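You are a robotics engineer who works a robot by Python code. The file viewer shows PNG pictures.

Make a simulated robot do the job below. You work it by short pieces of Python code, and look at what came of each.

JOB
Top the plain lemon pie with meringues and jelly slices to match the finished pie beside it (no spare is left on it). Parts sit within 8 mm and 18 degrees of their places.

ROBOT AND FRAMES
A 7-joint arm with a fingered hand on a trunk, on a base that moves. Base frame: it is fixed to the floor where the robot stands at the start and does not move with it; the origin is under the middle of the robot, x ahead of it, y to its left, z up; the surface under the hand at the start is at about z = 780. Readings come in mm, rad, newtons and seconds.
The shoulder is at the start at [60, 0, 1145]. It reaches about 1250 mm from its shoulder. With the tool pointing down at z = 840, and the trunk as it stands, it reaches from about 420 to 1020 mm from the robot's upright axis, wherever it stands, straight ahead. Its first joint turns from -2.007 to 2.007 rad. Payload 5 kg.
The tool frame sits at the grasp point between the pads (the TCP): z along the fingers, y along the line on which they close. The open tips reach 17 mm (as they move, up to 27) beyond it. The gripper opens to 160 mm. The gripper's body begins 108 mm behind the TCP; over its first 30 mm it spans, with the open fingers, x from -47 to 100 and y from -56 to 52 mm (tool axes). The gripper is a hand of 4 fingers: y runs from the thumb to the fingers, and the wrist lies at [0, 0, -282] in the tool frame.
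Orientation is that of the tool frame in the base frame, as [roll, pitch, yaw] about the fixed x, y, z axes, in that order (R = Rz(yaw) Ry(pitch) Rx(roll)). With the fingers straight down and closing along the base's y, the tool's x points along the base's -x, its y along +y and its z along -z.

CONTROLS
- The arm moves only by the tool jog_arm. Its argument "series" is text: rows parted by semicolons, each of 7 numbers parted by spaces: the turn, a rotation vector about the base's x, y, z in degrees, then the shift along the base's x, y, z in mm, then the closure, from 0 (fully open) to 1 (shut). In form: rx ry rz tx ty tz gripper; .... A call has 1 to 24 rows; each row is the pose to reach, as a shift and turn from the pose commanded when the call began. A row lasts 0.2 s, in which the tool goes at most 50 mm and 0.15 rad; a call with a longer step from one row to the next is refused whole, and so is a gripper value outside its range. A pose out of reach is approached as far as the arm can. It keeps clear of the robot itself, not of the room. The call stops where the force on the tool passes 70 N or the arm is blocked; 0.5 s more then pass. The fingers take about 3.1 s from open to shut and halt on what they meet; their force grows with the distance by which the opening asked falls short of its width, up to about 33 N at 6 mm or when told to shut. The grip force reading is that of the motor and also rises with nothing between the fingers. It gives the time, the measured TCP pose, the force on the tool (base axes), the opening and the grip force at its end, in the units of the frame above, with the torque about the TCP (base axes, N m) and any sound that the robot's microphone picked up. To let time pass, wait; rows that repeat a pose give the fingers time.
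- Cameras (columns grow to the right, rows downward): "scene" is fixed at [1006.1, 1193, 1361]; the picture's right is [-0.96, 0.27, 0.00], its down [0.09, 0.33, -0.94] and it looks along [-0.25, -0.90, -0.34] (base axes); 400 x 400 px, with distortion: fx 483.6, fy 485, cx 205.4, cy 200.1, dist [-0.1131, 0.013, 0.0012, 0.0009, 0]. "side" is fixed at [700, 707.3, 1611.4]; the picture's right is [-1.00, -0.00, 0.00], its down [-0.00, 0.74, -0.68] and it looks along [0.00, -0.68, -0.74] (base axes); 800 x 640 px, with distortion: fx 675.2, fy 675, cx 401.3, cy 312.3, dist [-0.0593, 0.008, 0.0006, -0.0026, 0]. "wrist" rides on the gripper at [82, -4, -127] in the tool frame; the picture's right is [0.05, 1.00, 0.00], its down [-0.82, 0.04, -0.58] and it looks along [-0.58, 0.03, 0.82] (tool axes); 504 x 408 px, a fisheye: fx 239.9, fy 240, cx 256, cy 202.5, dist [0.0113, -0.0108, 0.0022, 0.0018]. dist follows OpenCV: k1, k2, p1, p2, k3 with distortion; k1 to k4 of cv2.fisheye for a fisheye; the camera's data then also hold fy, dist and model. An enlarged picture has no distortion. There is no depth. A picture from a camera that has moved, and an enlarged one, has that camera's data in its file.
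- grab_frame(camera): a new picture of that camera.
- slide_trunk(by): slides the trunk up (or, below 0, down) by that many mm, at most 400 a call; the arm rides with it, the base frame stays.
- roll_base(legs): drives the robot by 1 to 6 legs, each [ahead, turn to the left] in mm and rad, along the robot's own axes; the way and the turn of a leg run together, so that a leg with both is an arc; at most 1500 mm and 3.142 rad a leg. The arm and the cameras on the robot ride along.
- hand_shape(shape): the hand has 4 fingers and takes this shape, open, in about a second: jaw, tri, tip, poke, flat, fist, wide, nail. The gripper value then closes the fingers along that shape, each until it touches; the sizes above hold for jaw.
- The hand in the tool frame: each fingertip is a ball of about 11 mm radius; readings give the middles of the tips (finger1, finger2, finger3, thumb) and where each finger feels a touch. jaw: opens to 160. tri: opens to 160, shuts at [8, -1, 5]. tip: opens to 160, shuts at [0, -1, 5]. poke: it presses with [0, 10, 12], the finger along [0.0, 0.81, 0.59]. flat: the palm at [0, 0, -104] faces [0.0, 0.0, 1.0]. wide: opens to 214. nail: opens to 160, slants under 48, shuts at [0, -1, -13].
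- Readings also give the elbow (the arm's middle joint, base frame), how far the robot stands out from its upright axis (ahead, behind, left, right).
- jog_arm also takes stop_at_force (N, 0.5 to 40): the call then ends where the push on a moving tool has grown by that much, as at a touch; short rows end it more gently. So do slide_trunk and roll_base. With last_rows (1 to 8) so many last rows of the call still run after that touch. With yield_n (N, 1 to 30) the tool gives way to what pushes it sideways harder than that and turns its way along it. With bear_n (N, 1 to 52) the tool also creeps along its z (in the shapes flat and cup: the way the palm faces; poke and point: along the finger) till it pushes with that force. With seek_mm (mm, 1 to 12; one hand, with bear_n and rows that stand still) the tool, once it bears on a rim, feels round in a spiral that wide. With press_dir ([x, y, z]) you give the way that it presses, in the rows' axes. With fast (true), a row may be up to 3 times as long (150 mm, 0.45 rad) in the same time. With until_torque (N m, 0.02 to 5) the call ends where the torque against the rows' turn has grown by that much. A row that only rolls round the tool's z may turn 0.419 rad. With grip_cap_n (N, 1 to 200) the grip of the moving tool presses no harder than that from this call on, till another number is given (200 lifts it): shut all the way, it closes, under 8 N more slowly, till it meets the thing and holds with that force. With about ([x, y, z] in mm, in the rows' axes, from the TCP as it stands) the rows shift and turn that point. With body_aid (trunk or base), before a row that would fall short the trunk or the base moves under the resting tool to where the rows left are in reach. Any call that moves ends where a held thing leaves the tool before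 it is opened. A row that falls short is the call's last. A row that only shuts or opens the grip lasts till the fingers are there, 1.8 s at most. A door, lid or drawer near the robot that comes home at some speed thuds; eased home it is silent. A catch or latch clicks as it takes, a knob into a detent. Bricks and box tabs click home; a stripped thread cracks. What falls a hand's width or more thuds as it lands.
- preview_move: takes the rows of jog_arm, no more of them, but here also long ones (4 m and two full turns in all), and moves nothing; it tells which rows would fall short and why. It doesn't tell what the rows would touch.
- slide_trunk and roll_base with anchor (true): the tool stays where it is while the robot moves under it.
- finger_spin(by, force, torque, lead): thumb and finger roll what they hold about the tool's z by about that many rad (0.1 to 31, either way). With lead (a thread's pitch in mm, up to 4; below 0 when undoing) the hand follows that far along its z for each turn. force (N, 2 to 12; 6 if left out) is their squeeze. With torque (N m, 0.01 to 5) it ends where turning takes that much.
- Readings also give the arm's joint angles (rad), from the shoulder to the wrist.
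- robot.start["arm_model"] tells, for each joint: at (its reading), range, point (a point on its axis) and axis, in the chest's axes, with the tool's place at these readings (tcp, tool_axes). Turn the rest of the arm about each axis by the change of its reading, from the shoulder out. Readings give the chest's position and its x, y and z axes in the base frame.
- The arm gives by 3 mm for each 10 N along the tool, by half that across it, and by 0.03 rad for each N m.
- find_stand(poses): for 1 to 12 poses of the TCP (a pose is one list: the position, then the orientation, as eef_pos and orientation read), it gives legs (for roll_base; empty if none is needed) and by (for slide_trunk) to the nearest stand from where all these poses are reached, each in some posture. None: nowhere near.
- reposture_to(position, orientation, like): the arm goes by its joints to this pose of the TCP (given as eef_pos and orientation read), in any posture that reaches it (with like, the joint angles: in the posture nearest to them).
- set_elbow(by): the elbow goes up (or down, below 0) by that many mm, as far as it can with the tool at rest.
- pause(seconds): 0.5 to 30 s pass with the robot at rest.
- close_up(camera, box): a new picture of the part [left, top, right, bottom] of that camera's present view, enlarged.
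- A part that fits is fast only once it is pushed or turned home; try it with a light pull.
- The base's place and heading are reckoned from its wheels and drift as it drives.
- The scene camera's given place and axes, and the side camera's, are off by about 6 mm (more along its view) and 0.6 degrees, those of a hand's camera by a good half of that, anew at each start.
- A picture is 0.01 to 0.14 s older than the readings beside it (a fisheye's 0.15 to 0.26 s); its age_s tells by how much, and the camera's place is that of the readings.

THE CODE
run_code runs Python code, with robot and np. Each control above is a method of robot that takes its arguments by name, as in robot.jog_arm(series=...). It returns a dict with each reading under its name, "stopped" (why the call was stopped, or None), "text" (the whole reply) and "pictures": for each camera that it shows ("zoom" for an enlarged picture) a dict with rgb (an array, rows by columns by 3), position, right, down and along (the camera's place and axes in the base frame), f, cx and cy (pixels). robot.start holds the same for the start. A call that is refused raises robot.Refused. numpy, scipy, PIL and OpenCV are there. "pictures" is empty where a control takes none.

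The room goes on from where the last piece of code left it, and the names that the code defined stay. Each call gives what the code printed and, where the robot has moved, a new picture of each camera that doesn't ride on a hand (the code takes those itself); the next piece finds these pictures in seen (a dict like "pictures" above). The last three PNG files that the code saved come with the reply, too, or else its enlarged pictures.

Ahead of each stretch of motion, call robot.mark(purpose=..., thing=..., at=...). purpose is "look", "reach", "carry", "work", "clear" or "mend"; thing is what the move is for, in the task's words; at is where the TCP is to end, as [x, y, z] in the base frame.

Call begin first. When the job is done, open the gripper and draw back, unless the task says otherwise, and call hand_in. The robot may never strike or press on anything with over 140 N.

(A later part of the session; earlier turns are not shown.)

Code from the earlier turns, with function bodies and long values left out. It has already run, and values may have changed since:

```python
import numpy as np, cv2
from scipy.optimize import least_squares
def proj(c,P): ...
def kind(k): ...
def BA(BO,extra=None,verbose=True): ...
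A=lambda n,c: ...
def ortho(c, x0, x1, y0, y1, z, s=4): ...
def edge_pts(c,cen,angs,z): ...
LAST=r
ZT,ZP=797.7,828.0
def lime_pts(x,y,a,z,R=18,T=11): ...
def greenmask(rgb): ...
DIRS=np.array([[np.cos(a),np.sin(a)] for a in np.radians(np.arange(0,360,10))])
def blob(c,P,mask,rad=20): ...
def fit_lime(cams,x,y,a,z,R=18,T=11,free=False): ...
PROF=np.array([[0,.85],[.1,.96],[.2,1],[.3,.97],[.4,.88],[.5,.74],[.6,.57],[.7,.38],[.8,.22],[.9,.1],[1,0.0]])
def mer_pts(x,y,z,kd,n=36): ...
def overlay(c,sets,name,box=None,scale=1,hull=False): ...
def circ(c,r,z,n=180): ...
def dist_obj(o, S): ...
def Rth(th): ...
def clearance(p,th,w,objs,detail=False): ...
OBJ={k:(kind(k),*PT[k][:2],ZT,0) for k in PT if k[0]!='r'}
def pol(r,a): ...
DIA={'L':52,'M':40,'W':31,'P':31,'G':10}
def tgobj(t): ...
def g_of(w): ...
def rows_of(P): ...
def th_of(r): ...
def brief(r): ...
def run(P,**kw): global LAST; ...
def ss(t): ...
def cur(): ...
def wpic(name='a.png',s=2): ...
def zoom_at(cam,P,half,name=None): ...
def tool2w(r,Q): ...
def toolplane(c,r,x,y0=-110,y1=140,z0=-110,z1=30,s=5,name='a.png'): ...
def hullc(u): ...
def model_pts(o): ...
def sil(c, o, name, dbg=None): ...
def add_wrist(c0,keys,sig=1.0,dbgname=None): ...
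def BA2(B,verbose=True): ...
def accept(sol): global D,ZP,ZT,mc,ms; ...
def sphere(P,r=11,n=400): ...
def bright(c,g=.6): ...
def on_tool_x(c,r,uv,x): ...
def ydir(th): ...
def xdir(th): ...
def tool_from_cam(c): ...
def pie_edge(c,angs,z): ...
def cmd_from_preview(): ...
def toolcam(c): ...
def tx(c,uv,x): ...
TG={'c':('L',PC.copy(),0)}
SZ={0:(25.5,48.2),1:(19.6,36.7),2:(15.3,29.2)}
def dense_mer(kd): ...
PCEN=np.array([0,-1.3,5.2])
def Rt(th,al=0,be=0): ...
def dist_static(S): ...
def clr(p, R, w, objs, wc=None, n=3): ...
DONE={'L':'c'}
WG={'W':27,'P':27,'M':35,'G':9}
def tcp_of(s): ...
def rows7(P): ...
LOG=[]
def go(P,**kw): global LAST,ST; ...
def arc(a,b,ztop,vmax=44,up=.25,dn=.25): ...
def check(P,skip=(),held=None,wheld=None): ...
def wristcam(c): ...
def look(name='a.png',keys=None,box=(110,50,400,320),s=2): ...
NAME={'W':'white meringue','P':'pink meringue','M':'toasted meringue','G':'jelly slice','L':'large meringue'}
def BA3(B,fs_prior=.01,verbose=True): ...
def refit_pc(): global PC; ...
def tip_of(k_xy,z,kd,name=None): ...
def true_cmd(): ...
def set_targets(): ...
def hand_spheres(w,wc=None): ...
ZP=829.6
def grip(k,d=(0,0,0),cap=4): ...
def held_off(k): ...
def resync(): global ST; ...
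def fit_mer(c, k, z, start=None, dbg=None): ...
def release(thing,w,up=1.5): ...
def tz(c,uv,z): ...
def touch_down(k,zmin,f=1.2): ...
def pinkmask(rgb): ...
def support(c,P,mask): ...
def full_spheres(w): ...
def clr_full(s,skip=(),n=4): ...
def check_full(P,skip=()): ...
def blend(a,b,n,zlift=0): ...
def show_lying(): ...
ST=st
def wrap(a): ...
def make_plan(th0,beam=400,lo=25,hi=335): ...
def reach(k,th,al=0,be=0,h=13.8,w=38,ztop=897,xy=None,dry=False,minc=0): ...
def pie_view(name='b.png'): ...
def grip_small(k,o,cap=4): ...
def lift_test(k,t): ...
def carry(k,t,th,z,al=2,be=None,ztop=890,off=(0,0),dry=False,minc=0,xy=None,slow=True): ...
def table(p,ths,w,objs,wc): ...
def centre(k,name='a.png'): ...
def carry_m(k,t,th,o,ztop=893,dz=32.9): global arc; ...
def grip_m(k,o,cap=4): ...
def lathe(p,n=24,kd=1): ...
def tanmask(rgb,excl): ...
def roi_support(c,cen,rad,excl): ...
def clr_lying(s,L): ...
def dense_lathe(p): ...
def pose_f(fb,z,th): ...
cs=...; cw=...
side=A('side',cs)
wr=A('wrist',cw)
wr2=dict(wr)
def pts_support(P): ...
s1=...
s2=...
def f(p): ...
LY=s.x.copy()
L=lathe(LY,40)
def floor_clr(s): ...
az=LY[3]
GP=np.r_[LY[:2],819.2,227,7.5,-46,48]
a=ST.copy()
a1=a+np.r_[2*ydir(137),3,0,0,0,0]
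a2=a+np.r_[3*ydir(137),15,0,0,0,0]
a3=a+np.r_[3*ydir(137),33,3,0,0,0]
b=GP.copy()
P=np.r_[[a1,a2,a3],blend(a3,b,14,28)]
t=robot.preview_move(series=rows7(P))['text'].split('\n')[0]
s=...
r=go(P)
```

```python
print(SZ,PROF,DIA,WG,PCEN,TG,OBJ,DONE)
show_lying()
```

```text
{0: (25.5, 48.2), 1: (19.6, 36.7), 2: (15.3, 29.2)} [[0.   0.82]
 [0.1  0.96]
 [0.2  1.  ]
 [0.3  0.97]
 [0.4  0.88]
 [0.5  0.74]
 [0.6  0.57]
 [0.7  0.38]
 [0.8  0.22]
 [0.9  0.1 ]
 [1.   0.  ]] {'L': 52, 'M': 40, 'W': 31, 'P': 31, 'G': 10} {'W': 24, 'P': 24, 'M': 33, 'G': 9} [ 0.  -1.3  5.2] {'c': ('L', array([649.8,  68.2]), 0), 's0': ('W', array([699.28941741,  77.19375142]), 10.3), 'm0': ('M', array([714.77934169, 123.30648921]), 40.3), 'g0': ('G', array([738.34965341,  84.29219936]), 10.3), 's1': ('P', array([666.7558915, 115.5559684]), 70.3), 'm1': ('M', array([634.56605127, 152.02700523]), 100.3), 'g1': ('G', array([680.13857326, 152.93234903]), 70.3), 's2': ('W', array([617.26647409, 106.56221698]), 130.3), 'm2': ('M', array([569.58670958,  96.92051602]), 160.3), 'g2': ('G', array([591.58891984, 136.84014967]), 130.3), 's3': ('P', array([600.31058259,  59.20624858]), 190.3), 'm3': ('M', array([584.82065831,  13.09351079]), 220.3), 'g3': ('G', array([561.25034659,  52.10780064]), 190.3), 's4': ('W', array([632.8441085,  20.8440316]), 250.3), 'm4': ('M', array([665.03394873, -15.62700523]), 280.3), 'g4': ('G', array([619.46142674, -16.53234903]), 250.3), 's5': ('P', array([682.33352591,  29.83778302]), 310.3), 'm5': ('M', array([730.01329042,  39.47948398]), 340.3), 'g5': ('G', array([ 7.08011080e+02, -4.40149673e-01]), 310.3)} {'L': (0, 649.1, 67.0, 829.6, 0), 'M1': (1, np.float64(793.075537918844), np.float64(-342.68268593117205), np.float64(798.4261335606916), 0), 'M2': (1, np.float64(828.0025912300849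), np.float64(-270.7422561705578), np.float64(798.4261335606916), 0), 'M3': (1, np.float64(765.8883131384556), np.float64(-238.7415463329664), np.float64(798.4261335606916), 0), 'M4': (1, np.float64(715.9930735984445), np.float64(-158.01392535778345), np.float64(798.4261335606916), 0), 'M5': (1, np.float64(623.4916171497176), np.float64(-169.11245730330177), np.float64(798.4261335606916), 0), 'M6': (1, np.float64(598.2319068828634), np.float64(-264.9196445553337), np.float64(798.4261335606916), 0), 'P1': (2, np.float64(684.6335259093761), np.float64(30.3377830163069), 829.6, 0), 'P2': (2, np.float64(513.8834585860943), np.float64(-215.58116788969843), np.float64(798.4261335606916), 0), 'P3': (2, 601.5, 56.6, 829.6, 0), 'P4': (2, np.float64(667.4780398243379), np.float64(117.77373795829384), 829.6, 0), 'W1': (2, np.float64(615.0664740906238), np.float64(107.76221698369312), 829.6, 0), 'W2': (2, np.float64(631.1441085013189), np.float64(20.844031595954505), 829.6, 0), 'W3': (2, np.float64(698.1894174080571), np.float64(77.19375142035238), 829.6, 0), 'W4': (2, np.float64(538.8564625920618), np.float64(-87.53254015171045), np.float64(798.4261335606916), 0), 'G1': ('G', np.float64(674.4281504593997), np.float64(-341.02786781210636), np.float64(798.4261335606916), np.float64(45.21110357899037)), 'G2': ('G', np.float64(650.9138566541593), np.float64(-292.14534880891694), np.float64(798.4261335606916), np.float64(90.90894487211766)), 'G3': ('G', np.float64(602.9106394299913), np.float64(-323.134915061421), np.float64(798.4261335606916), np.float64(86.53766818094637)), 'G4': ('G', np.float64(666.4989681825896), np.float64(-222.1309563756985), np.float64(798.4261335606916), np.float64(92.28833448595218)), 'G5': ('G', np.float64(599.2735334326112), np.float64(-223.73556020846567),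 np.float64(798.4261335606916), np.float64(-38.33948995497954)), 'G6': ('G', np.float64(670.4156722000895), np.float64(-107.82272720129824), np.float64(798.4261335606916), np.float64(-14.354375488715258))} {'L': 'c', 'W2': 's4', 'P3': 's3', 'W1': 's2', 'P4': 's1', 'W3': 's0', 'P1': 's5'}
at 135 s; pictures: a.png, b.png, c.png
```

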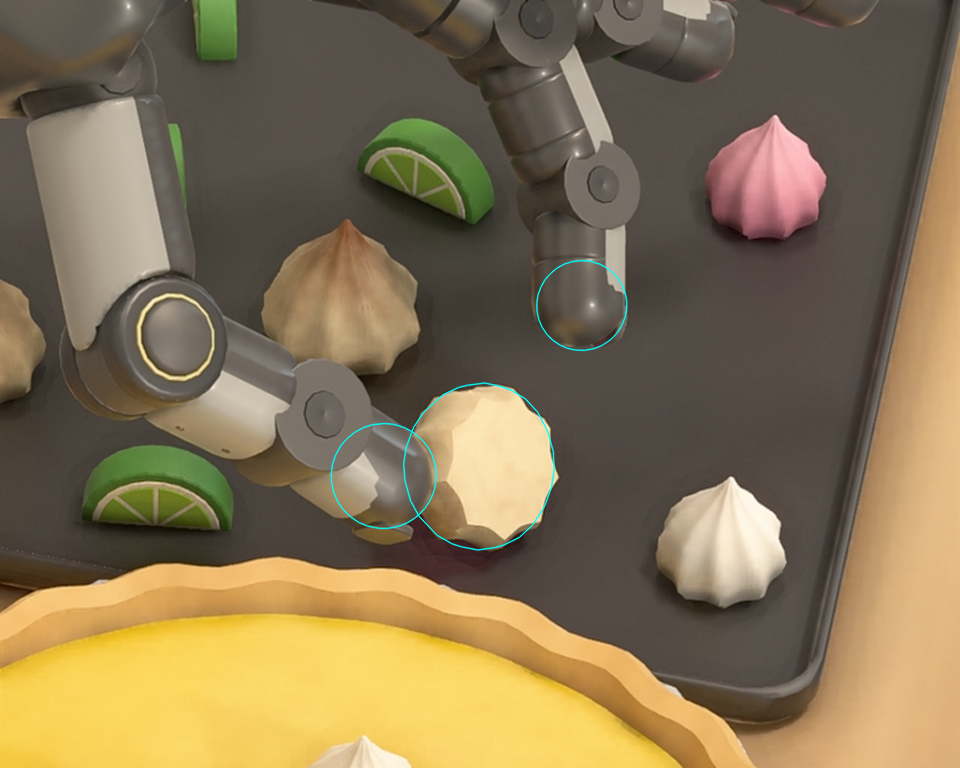

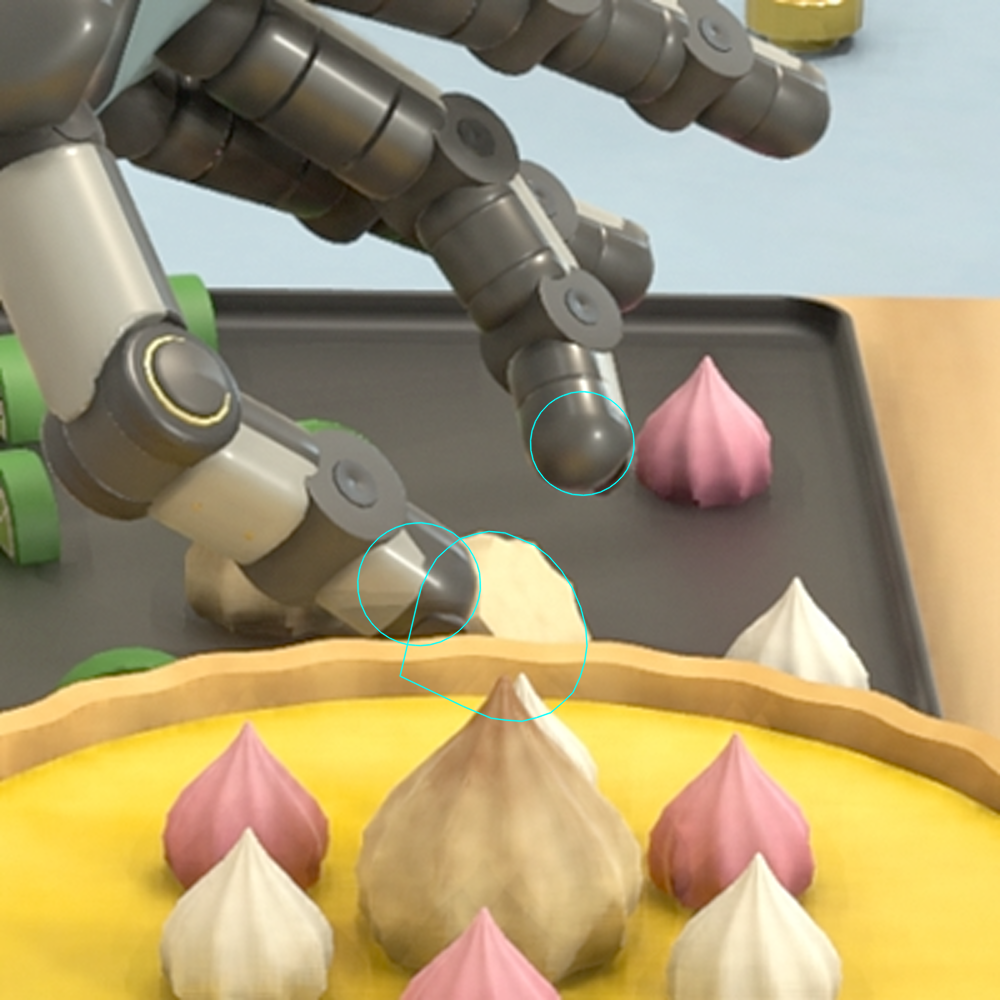

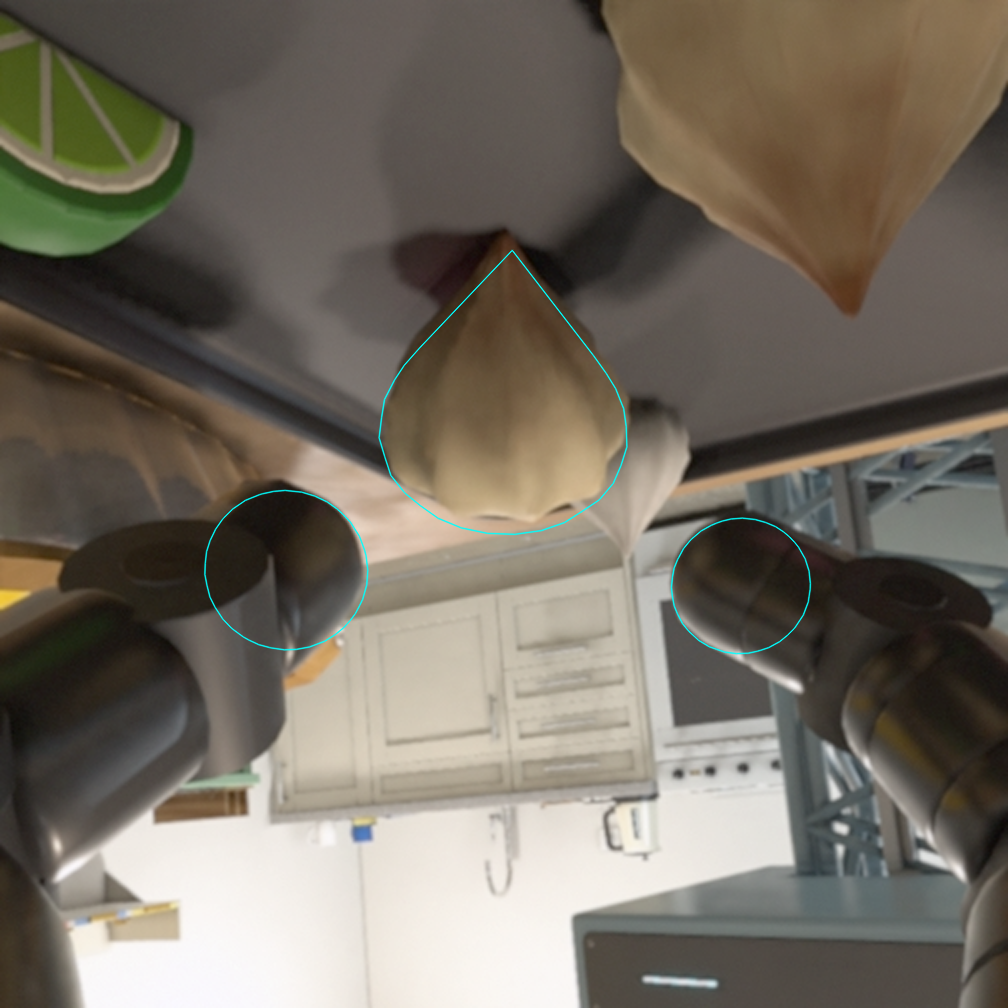

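```python
b=GP.copy();b[:2]-=1.2*ydir(227);b[2]=819.5
robot.mark(purpose='mend',thing=NAME['M'],at=list(tcp_of(b)[0].round(1)))
a=ST.copy()
P=[a+(b-a)*u for u in(.2,.45,.68,.85,.95,1)]
for p in P: p[:2]=b[:2]
print(check_full(np.array(P),['M6']),floor_clr(b))
r=go(P,stop_at_force=1.8)
if r['stopped']: ST[:2]=b[:2];ST[:3]+=true_cmd()
print(ST)
show_lying()
```

```text
rows 6 least (4.2, 'static', 6, 5)
4.2 (np.float64(0.9), np.float64(6.5))
t 136.8 err [1.  0.9 1.1] rot [ 0.4 -0.2 -0.4] w 47.7 gf 0.1 F [0.0, -0.5, 0.3] tips [[29.9, 124.4, -14.6], [-0.6, 33.4, 6.5], [-30.1, 124.9, -14.9], [-0.3, -36.1, 3.6]] touch None 
[ 596.28589565 -102.96144368  819.5         227.            7.5
  -46.           48.        ]
at 137 s; pictures: scene, side, a.png, b.png, c.png
```

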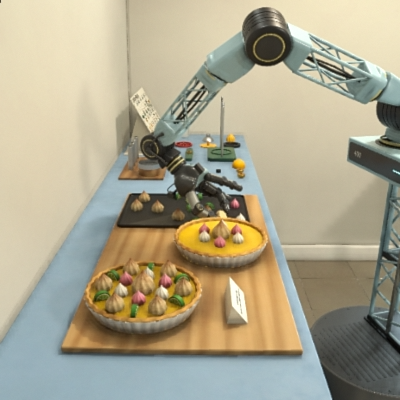

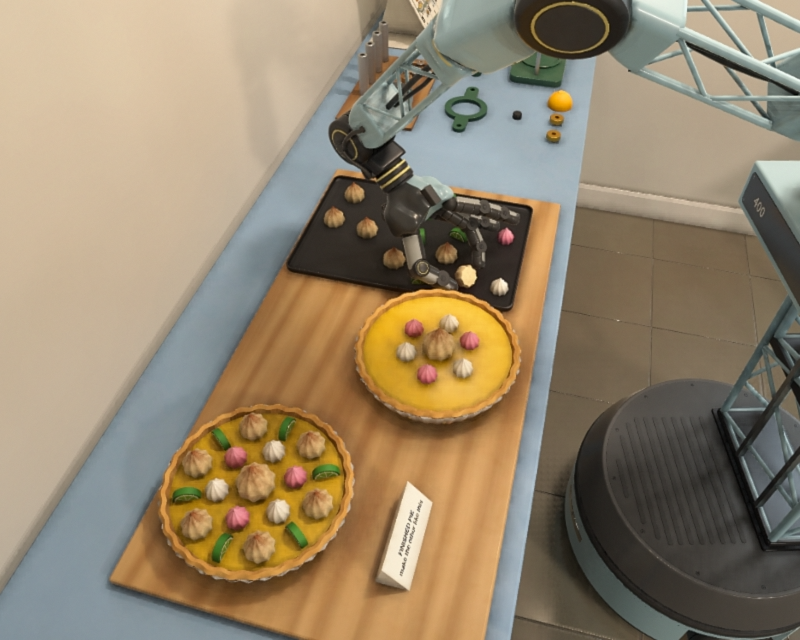

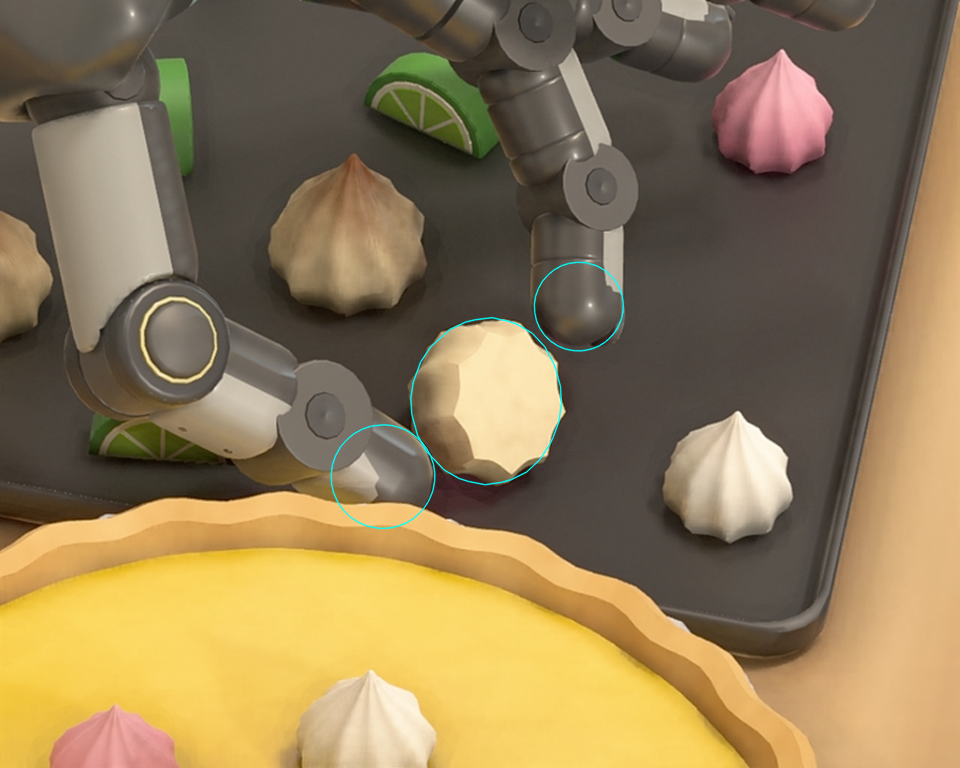

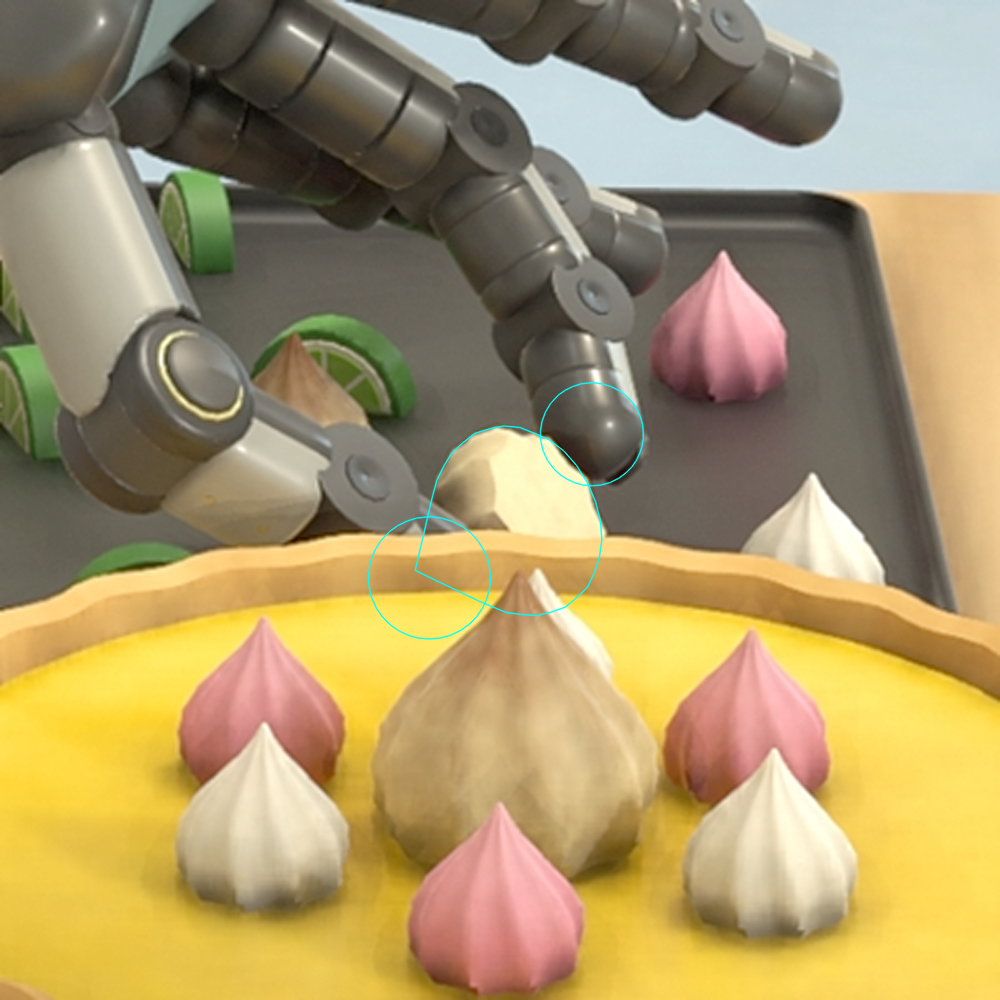

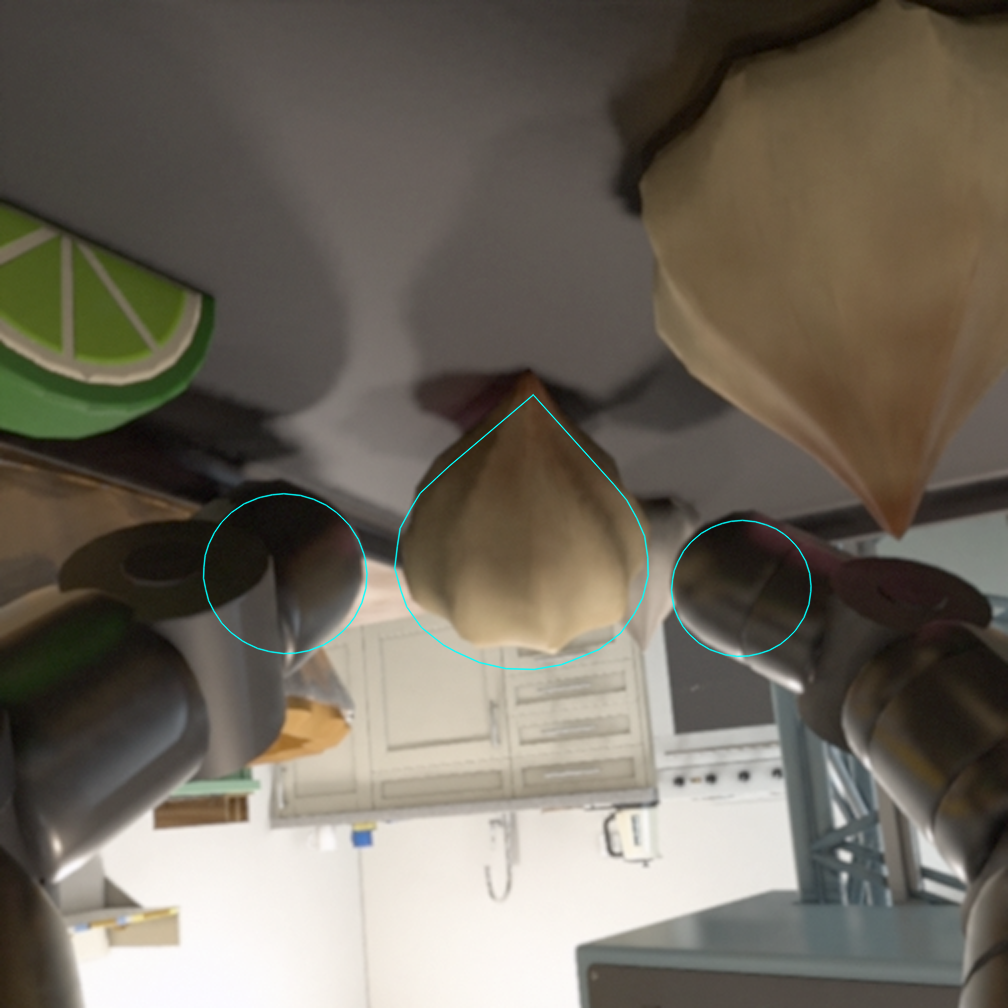

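```python
a=ST.copy()
r=go([np.r_[a[:2],a[2]-d,a[3:]] for d in(.8,1.6,2.4,3.2,4.0)],stop_at_force=1.5)
if r['stopped']: ST[:2]=a[:2];ST[:3]+=true_cmd()
print(ST.round(1),LAST['ft_force'],floor_clr(ST))
show_lying()
```

```text
STOPPED at [ 597.85912554 -103.4090137   817.46312123]
t 138.6 err [-0. -0. -0.] rot [ 0.4 -0.3 -0.4] w 47.7 gf 0.0 F [-0.4, 0.4, 0.0] tips [[29.9, 124.4, -14.6], [-0.6, 33.4, 6.5], [-30.1, 124.9, -14.9], [-0.3, -36.1, 3.6]] touch [None, None, None, [8.4, -40.9, 19.0]] stopped in row 5: the force on the tool changed by as much as was asked; the commanded pose now lies on the row's line, as far along as the tool got
   > stopped in row 5: the force on the tool changed by as much as was asked; the commanded pose now lies on the row's line, as far along as the tool got
[ 597.8 -102.   816.7  227.     7.5  -46.    48. ] [-0.4, 0.4, 0.0] (np.float64(-1.9), np.float64(3.6))
at 139 s; pictures: scene, side, a.png, b.png, c.png
```

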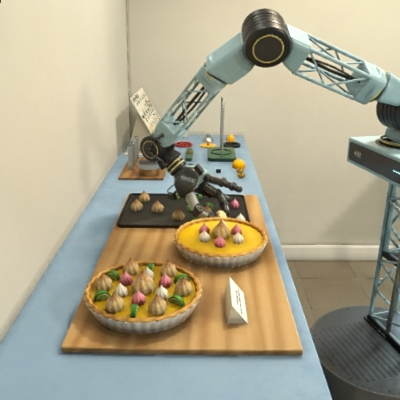

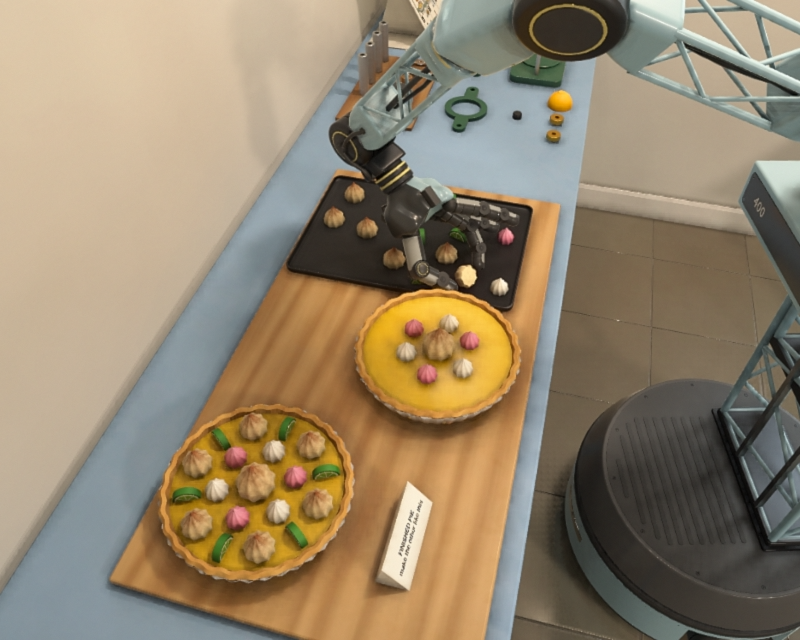

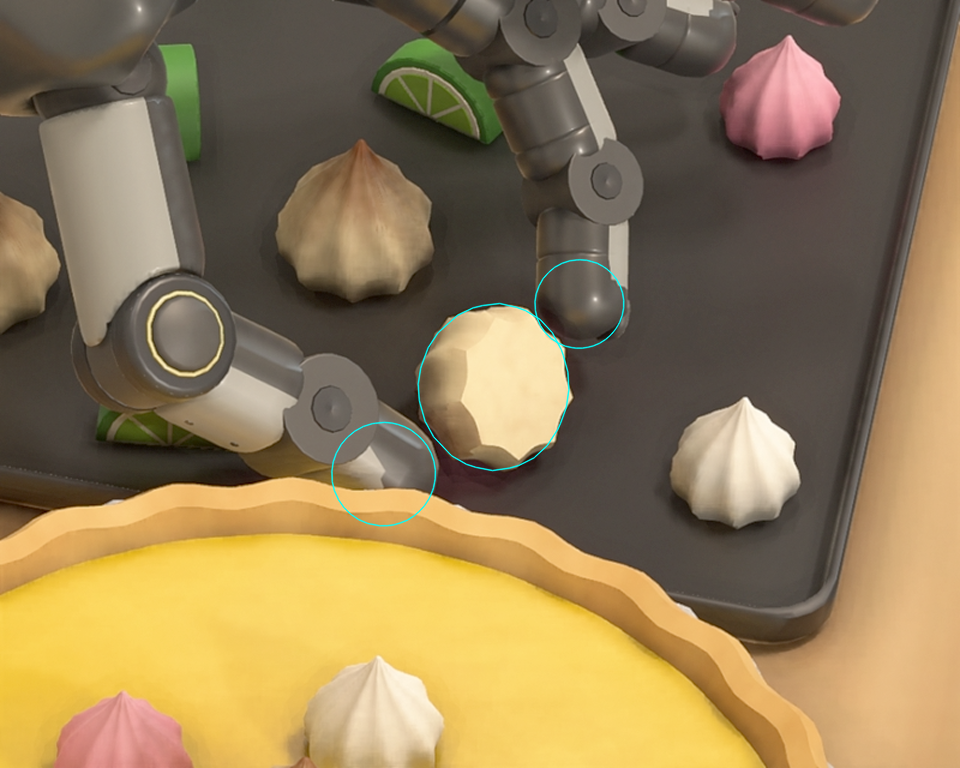

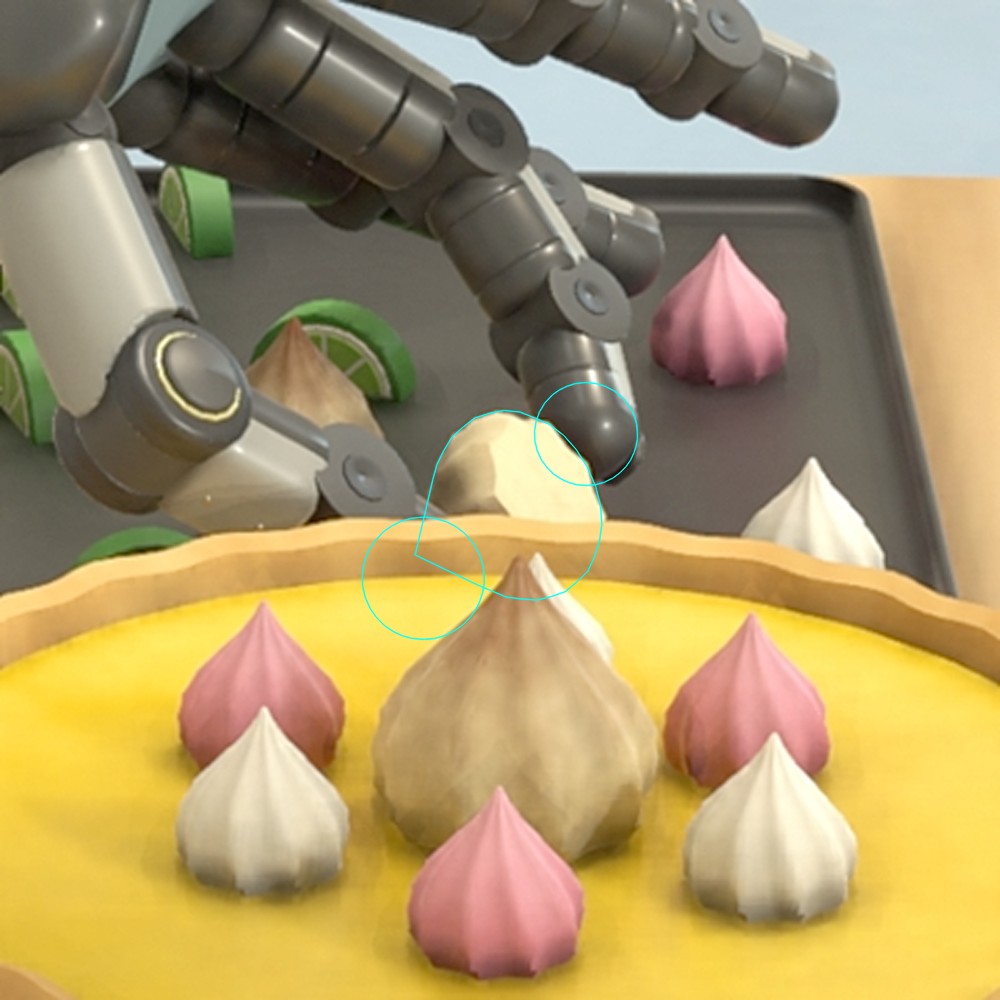

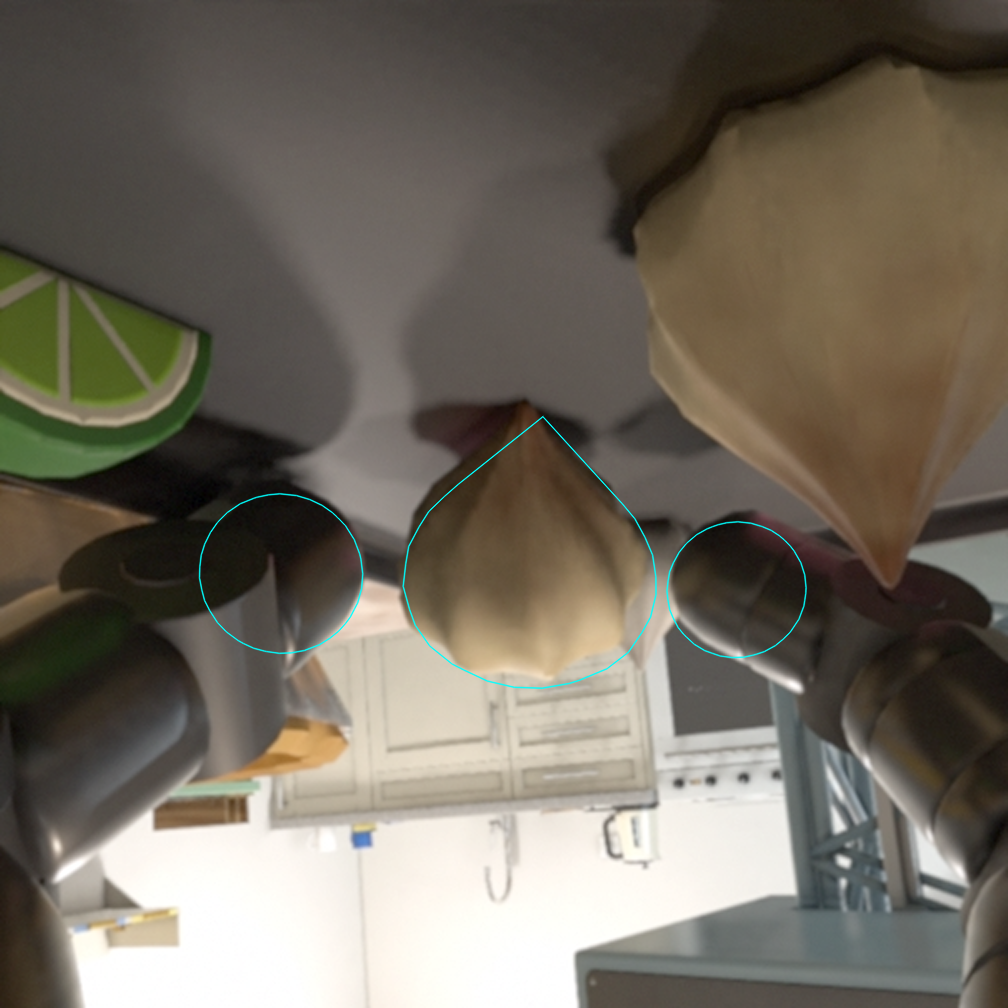

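```python
for i,(s,r) in enumerate(LOG):
    if r['grasp_force']>1.0 or r['stopped'] and 'left' in str(r['stopped']):
        t=r.get('touch')
        print(i,r['time'],s[[2,3,4,5,6]].round(1).tolist(),'w',r['width'],'gf',r['grasp_force'],'f',t[1] if t else None,'th',t[3] if t else None,str(r['stopped'])[:50] if r['stopped'] else '')
```

```text
2 18.7 [813.5, 120.0, 2.0, 0.0, 18.0] w 20.3 gf 4.4 f [-0.2, 10.1, 11.3] th [-0.3, -16.4, 8.5] 
4 21.7 [811.0, 120.0, 0.0, 0.0, 16.0] w 23.3 gf 4.0 f [-0.3, 13.8, 7.4] th [-0.2, -13.3, 9.0] 
5 25.0 [842.4, 130.0, 0.0, 0.0, 16.0] w 23.6 gf 3.5 f [0.4, 13.7, 9.1] th [-0.1, -15.1, 9.1] 
8 31.0 [812.3, 125.0, 1.5, 0.0, 16.0] w 25.3 gf 3.7 f [-2.4, 13.6, 9.0] th [-1.7, -16.2, 8.7] 
9 32.1 [828.6, 90.0, 1.5, 0.0, 16.0] w 18.8 gf 4.1 f None th None stopped in row 4: the held thing left the tool; th
11 34.9 [810.3, 125.0, 0.0, 0.0, 16.0] w 23.9 gf 4.2 f [-2.5, 13.2, 8.6] th [2.1, -25.1, 14.4] 
12 38.4 [843.5, 90.0, 0.0, 0.0, 16.0] w 24.1 gf 3.2 f [-1.9, 13.4, 8.0] th [1.0, -20.5, 12.1] 
13 39.9 [843.5, 90.0, 0.0, 0.0, 34.0] w 39.1 gf 4.4 f [5.2, 26.8, 17.9] th [4.6, -37.0, 18.5] 
14 40.7 [843.8, 145.0, 0.0, 0.0, 38.0] w 33.2 gf 0.0 f None th [4.7, -34.0, 19.5] stopped in row 2: the held thing left the tool; th
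16 45.6 [811.1, 35.0, 0.0, 0.0, 16.0] w 23.3 gf 3.8 f [-1.2, 13.0, 7.5] th [-1.1, -24.2, 14.6] 
17 47.1 [829.9, 35.0, 2.0, 0.0, 16.0] w 17.6 gf 3.0 f None th None stopped in row 6: the held thing left the tool; th
19 49.9 [811.0, 35.0, 0.0, 0.0, 16.0] w 26.9 gf 4.2 f [-1.3, 14.1, 8.4] th [1.2, -23.5, 13.4] 
20 54.4 [845.0, 35.0, 2.0, 0.0, 16.0] w 23.4 gf 3.9 f [-0.1, 14.0, 8.4] th [-0.1, -13.5, 7.8] 
23 61.7 [811.0, -25.0, 0.0, 0.0, 16.0] w 21.9 gf 2.9 f [0.7, 14.5, 8.3] th [0.3, -21.9, 15.1] 
24 65.0 [894.5, -25.0, 1.5, 0.0, 16.0] w 22.1 gf 2.1 f None th None stopped in row 15: the held thing left the tool; t
27 74.0 [849.0, 120.0, 7.0, -46.0, 16.0] w 25.5 gf 4.3 f [0.3, 13.5, 8.2] th [0.1, -15.3, 7.6] 
28 77.9 [851.0, 131.0, 2.0, 50.0, 16.0] w 26.0 gf 4.5 f [0.3, 12.9, 7.9] th [-0.4, -15.0, 6.2] 
29 79.4 [845.7, 131.0, 2.0, 50.0, 16.0] w 24.5 gf 3.2 f [-0.3, 13.3, 8.4] th [-2.8, -20.2, 10.8] stopped in row 5: the force on the tool changed by
33 87.5 [812.0, 110.0, 0.0, 0.0, 16.0] w 26.1 gf 4.0 f [0.4, 14.1, 8.1] th [0.0, -18.9, 11.0] 
34 89.0 [817.0, 110.0, 0.0, 0.0, 16.0] w 25.4 gf 4.2 f [-0.2, 13.8, 7.8] th [-0.3, -14.9, 8.3] 
35 92.5 [847.5, 95.0, 1.0, 0.0, 16.0] w 25.3 gf 3.8 f [0.1, 13.4, 8.7] th [-0.4, -15.0, 9.2] 
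36 93.8 [843.2, 95.0, 1.0, 0.0, 16.0] w 25.3 gf 3.8 f [-0.1, 14.1, 8.6] th [0.0, -18.1, 11.5] stopped in row 3: the force on the tool changed by
40 102.2 [812.7, 45.0, 0.0, 0.0, 16.0] w 24.4 gf 3.4 f [0.1, 13.8, 8.2] th [-1.6, -15.6, 9.6] 
41 103.7 [817.7, 45.0, 0.0, 0.0, 16.0] w 23.5 gf 4.0 f [-0.1, 11.2, 8.0] th [-1.7, -13.2, 8.6] 
42 107.3 [847.0, 41.0, 1.0, 0.0, 16.0] w 23.6 gf 4.0 f [-0.4, 13.5, 7.5] th [-1.4, -14.1, 8.1] 
43 108.6 [846.8, 41.0, 1.0, 0.0, 16.0] w 24.1 gf 3.8 f [0.0, 12.7, 7.4] th [-0.8, -14.0, 8.8] stopped in row 4: the force on the tool changed by
46 115.8 [813.8, 40.0, 1.5, 0.0, 25.0] w 32.5 gf 3.8 f [0.8, 18.7, 8.2] th [-1.2, -19.1, 7.5] 
47 117.3 [836.0, 62.0, 2.0, 0.0, 25.0] w 24.0 gf 4.2 f None th None stopped in row 6: the held thing left the tool; th
50 121.1 [811.9, 40.0, 0.0, 0.0, 25.0] w 32.7 gf 4.0 f [0.1, 17.8, 6.0] th [1.2, -20.8, 8.1] 
51 122.7 [816.9, 40.0, 0.0, 0.0, 25.0] w 32.6 gf 4.3 f [0.4, 18.7, 6.2] th [0.0, -19.3, 5.4] 
52 124.7 [893.7, 64.0, 1.0, 0.0, 25.0] w 24.3 gf 4.2 f None th None stopped in row 9: the held thing left the tool; th
at 139 s; pictures: none, as the robot has not moved
```

```python
q=ST.copy();q[6]=25
r=go([q,q,q],grip_cap_n=8)
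show_lying()
```

```text
t 140.1 err [ 0.  -1.5  0.6] rot [ 0.4 -0.2 -0.4] w 35.2 gf 7.8 F [-0.17, 0.02, 0.0] tips [[29.8, 103.5, -0.1], [-0.1, 26.7, 6.2], [-30.1, 104.8, 0.0], [-0.4, -28.3, 3.6]] touch [None, [0.0, 18.9, 6.6], None, [-0.7, -19.3, 4.7]]
at 140 s; pictures: scene, side, a.png, b.png, c.png
```

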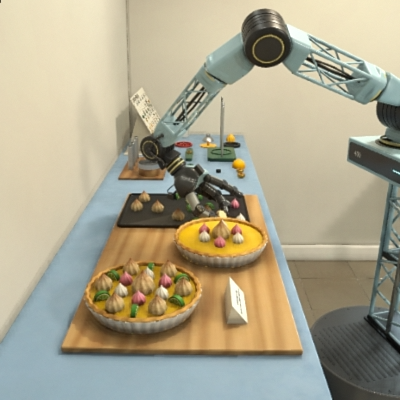

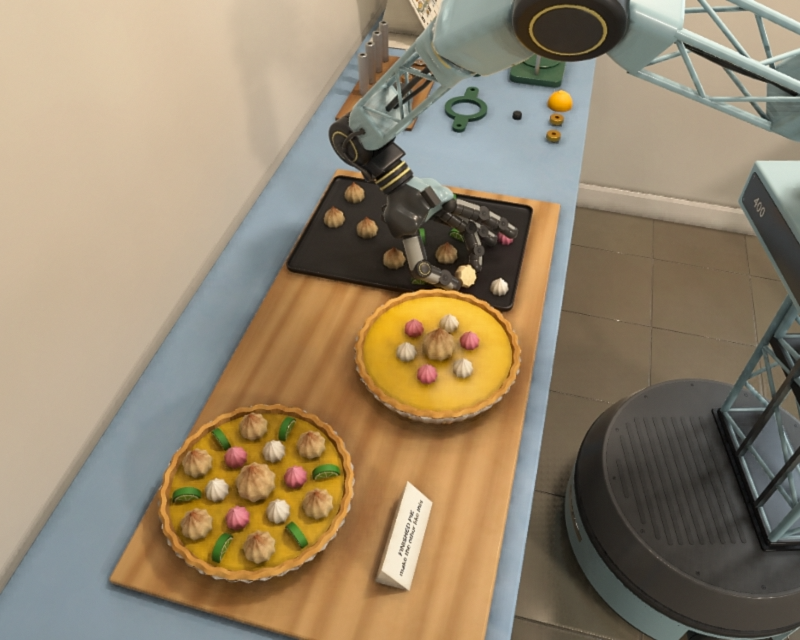

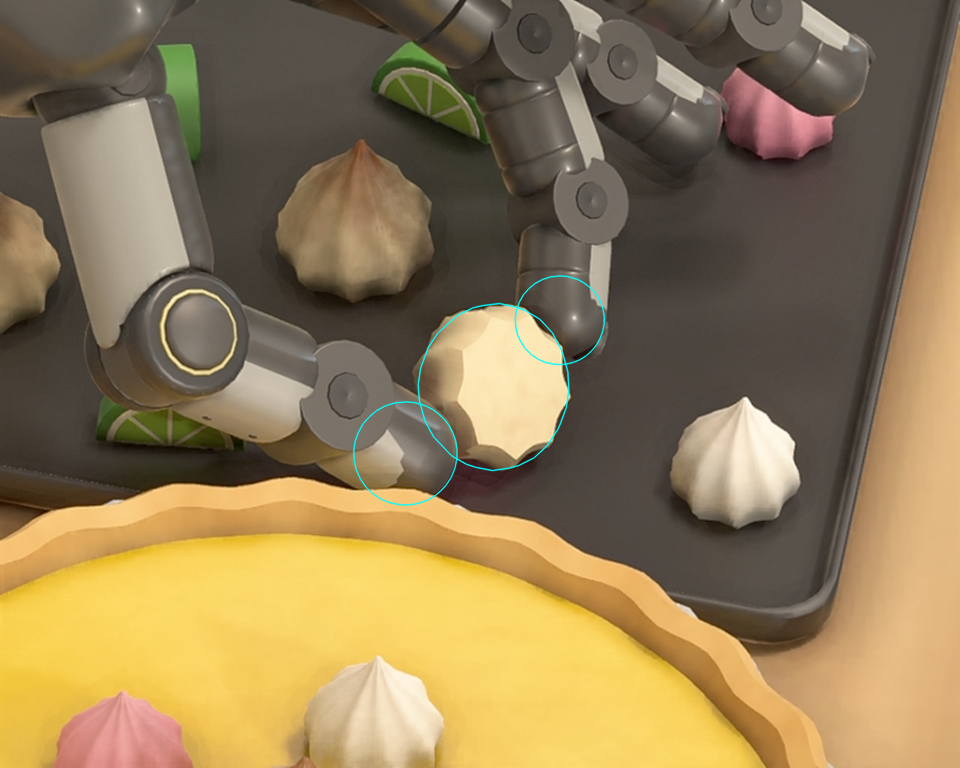

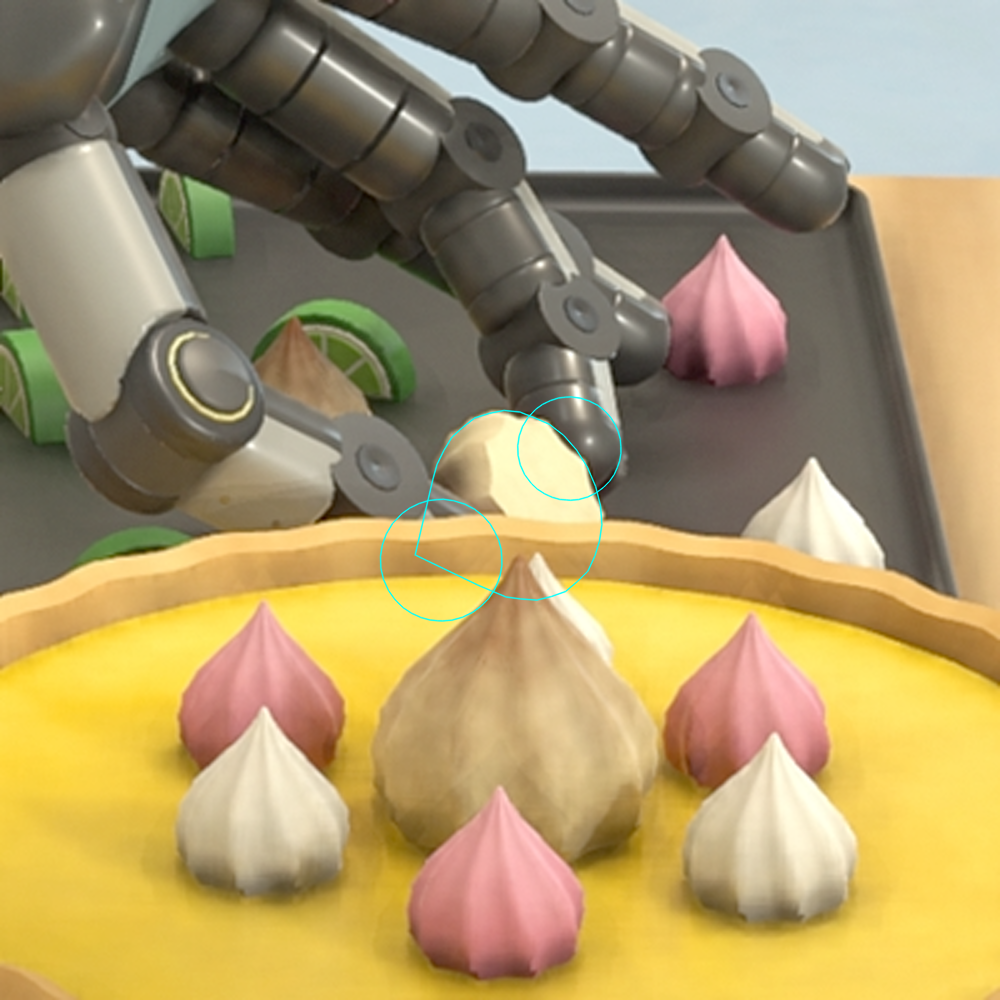

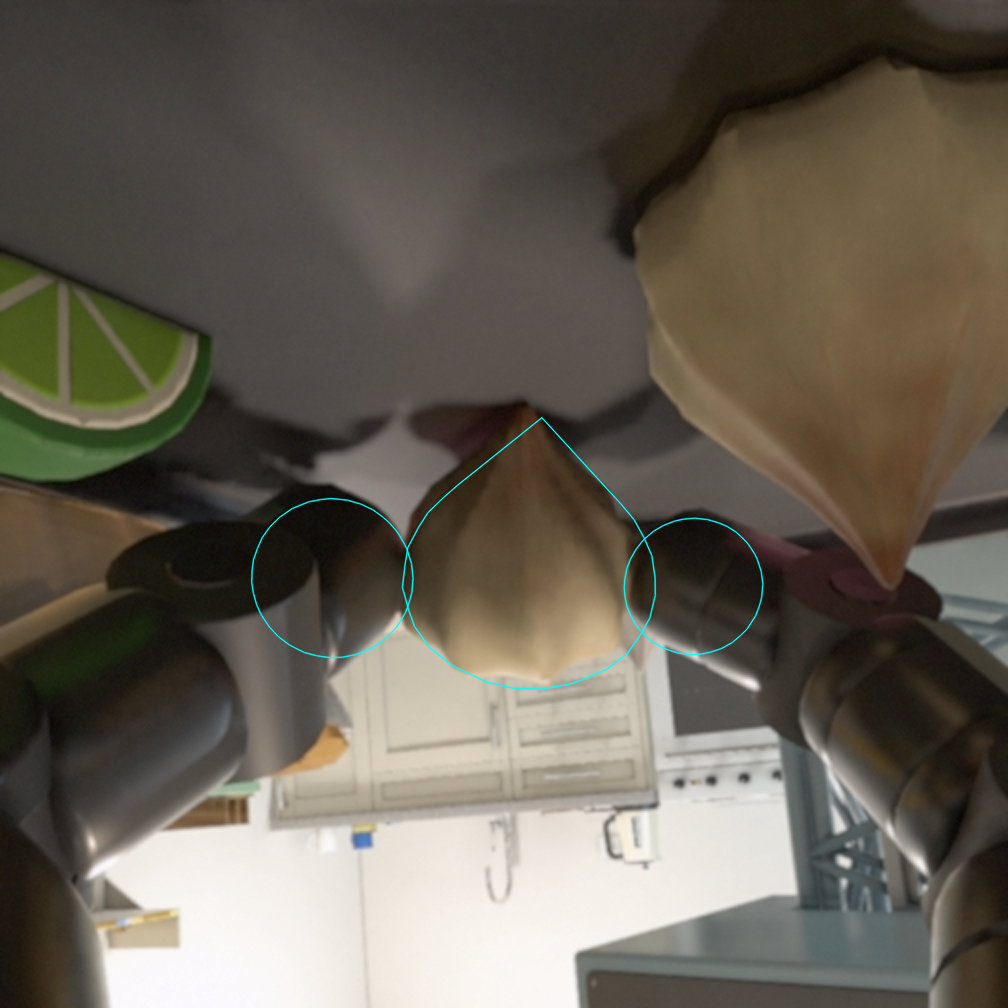

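```python
from scipy.interpolate import PchipInterpolator
def spline(K,vmax=20,rmax=7,a0=3,a1=3,v0=1.0,v1=1.0):
    K=np.array(K,float);d=np.linalg.norm(np.diff(K[:,:3],axis=0),axis=1)+.3*np.linalg.norm(np.diff(K[:,3:6],axis=0),axis=1)+1e-3
    u=np.r_[0,np.cumsum(d)];P=PchipInterpolator(u,K)(np.linspace(0,u[-1],1500))
    d=np.diff(P,axis=0);dl=np.maximum(np.linalg.norm(d[:,:3],axis=1),np.linalg.norm(d[:,3:6],axis=1)*vmax/rmax)
    L=np.r_[0,np.cumsum(dl)];Lm=(L[1:]+L[:-1])/2
    v=np.minimum(np.minimum(np.sqrt(2*a0*Lm+v0**2),np.sqrt(2*a1*(L[-1]-Lm)+v1**2)),vmax)
    T=np.r_[0,np.cumsum(dl/v)];n=int(np.ceil(T[-1]));tt=np.arange(1,n+1)/n*T[-1]
    return np.array([np.interp(tt,T,P[:,j]) for j in range(7)]).T
def held_clr(P,skip,rad=20.5):
    Q=np.r_[[ST],P];Q=np.concatenate([Q[:-1]+(Q[1:]-Q[:-1])*u for u in(.25,.5,.75,1)]);S=Q[:,:3]
    out={'static':(dist_static(S)-rad).min()}
    for j,o in OBJ.items():
        if j not in skip: out[j]=(dist_obj(o,S)-rad).min()
    return sorted((round(float(v),1),k) for k,v in out.items())[:4]
# where the bulge centre is to end
th=188;t=TG['m1'][1]
# tilted 28 deg on its base edge: bulge centre relative to final upright centre
R0,hb=.82*19.6,.25*36.7;ti=np.radians(28)
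dx=R0-(R0*np.cos(ti)-hb*np.sin(ti));dz=R0*np.sin(ti)+hb*np.cos(ti);print(dx,dz,ZP+dz)
end=np.r_[t+(dx+1.5)*xdir(th)-1*ydir(th),ZP+dz+5.5,th,2,50,25]
a=ST.copy();a[2]+=5
K=[a,np.r_[a[:2]+[-1,1],845,227,7,-40,25],np.r_[586,-70,876,224,6,-22,25],np.r_[570,0,884,214,5,4,25],np.r_[565,70,886,203,4,26,25],np.r_[592,130,880,192,3,44,25],np.r_[end[:2]+[-3,0],866,th,2,50,25],end]
sv=ST.copy();ST=a.copy()
P=spline(K,vmax=24,rmax=7.5,a0=5,a1=4);print(P.round(0))
ST[6]=36;Pw=P.copy();Pw[:,6]=36
check_full(Pw,['M6']);print([clr_full(s,['M6'],1)[0][:2] for s in Pw]);print(held_clr(P,['M6']))
e=end.copy();e[2]-=6;e[6]=50;print(clr_full(e,['M6']),floor_clr(e)[0]-(ZP-ZT))
ST=sv
print(robot.preview_move(series=rows7(P[-24:]))['text'][:600])
```

```text
6.188667876131873 15.646391121575494 845.2463911215755
[[ 598. -102.  825.  227.    7.  -45.   25.]
 [ 597. -102.  834.  227.    7.  -43.   25.]
 [ 597. -101.  846.  227.    7.  -39.   25.]
 [ 594.  -94.  860.  226.    7.  -34.   25.]
 [ 589.  -80.  871.  225.    6.  -27.   25.]
 [ 584.  -65.  877.  223.    6.  -19.   25.]
 [ 580.  -47.  880.  221.    6.  -12.   25.]
 [ 575.  -28.  882.  218.    5.   -6.   25.]
 [ 571.   -8.  884.  215.    5.    1.   25.]
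 [ 569.   12.  885.  212.    5.    8.   25.]
 [ 567.   33.  885.  209.    5.   15.   25.]
 [ 565.   55.  886.  205.    4.   21.   25.]
 [ 565.   77.  886.  202.    4.   28.   25.]
 [ 571.   99.  885.  198.    4.   34.   25.]
 [ 583.  119.  882.  194.    3.   41.   25.]
 [ 599.  134.  879.  191.    3.   46.   25.]
 [ 616.  140.  875.  189.    2.   48.   25.]
 [ 630.  144.  870.  188.    2.   50.   25.]
 [ 635.  145.  861.  188.    2.   50.   25.]
 [ 636.  145.  854.  188.    2.   50.   25.]
 [ 637.  145.  851.  188.    2.   50.   25.]]
rows 21 least (8.2, 'P4', 6, 20)
[(10.5, 'P2'), (12.6, 'static'), (14.9, 'static'), (15.6, 'static'), (19.5, 'static'), (24.2, 'static'), (27.8, 'static'), (34.1, 'static'), (32.5, 'W2'), (26.6, 'P3'), (16.4, 'P3'), (18.0, 'P3'), (28.0, 'W1'), (17.8, 'W1'), (18.2, 'W1'), (27.2, 'W1'), (25.8, 'P4'), (19.8, 'P4'), (13.9, 'P4'), (9.7, 'P4'), (8.2, 'P4')]
[(8.0, 'P4'), (9.6, 'W1'), (17.8, 'static'), (24.7, 'P3')]
[(6.9, 'P4', 6), (7.9, 'static', 9), (9.4, 'W1', 0), (23.4, 'board', 15)] -1.073866439308425
every row is in reach
fingertips at the last pose, as now bent (base frame): [[536.0, 114.0, 881.0], [609.0, 140.0, 852.0], [527.0, 152.0, 835.0], [664.0, 150.0, 851.0]]
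at 140 s; pictures: scene, side
```

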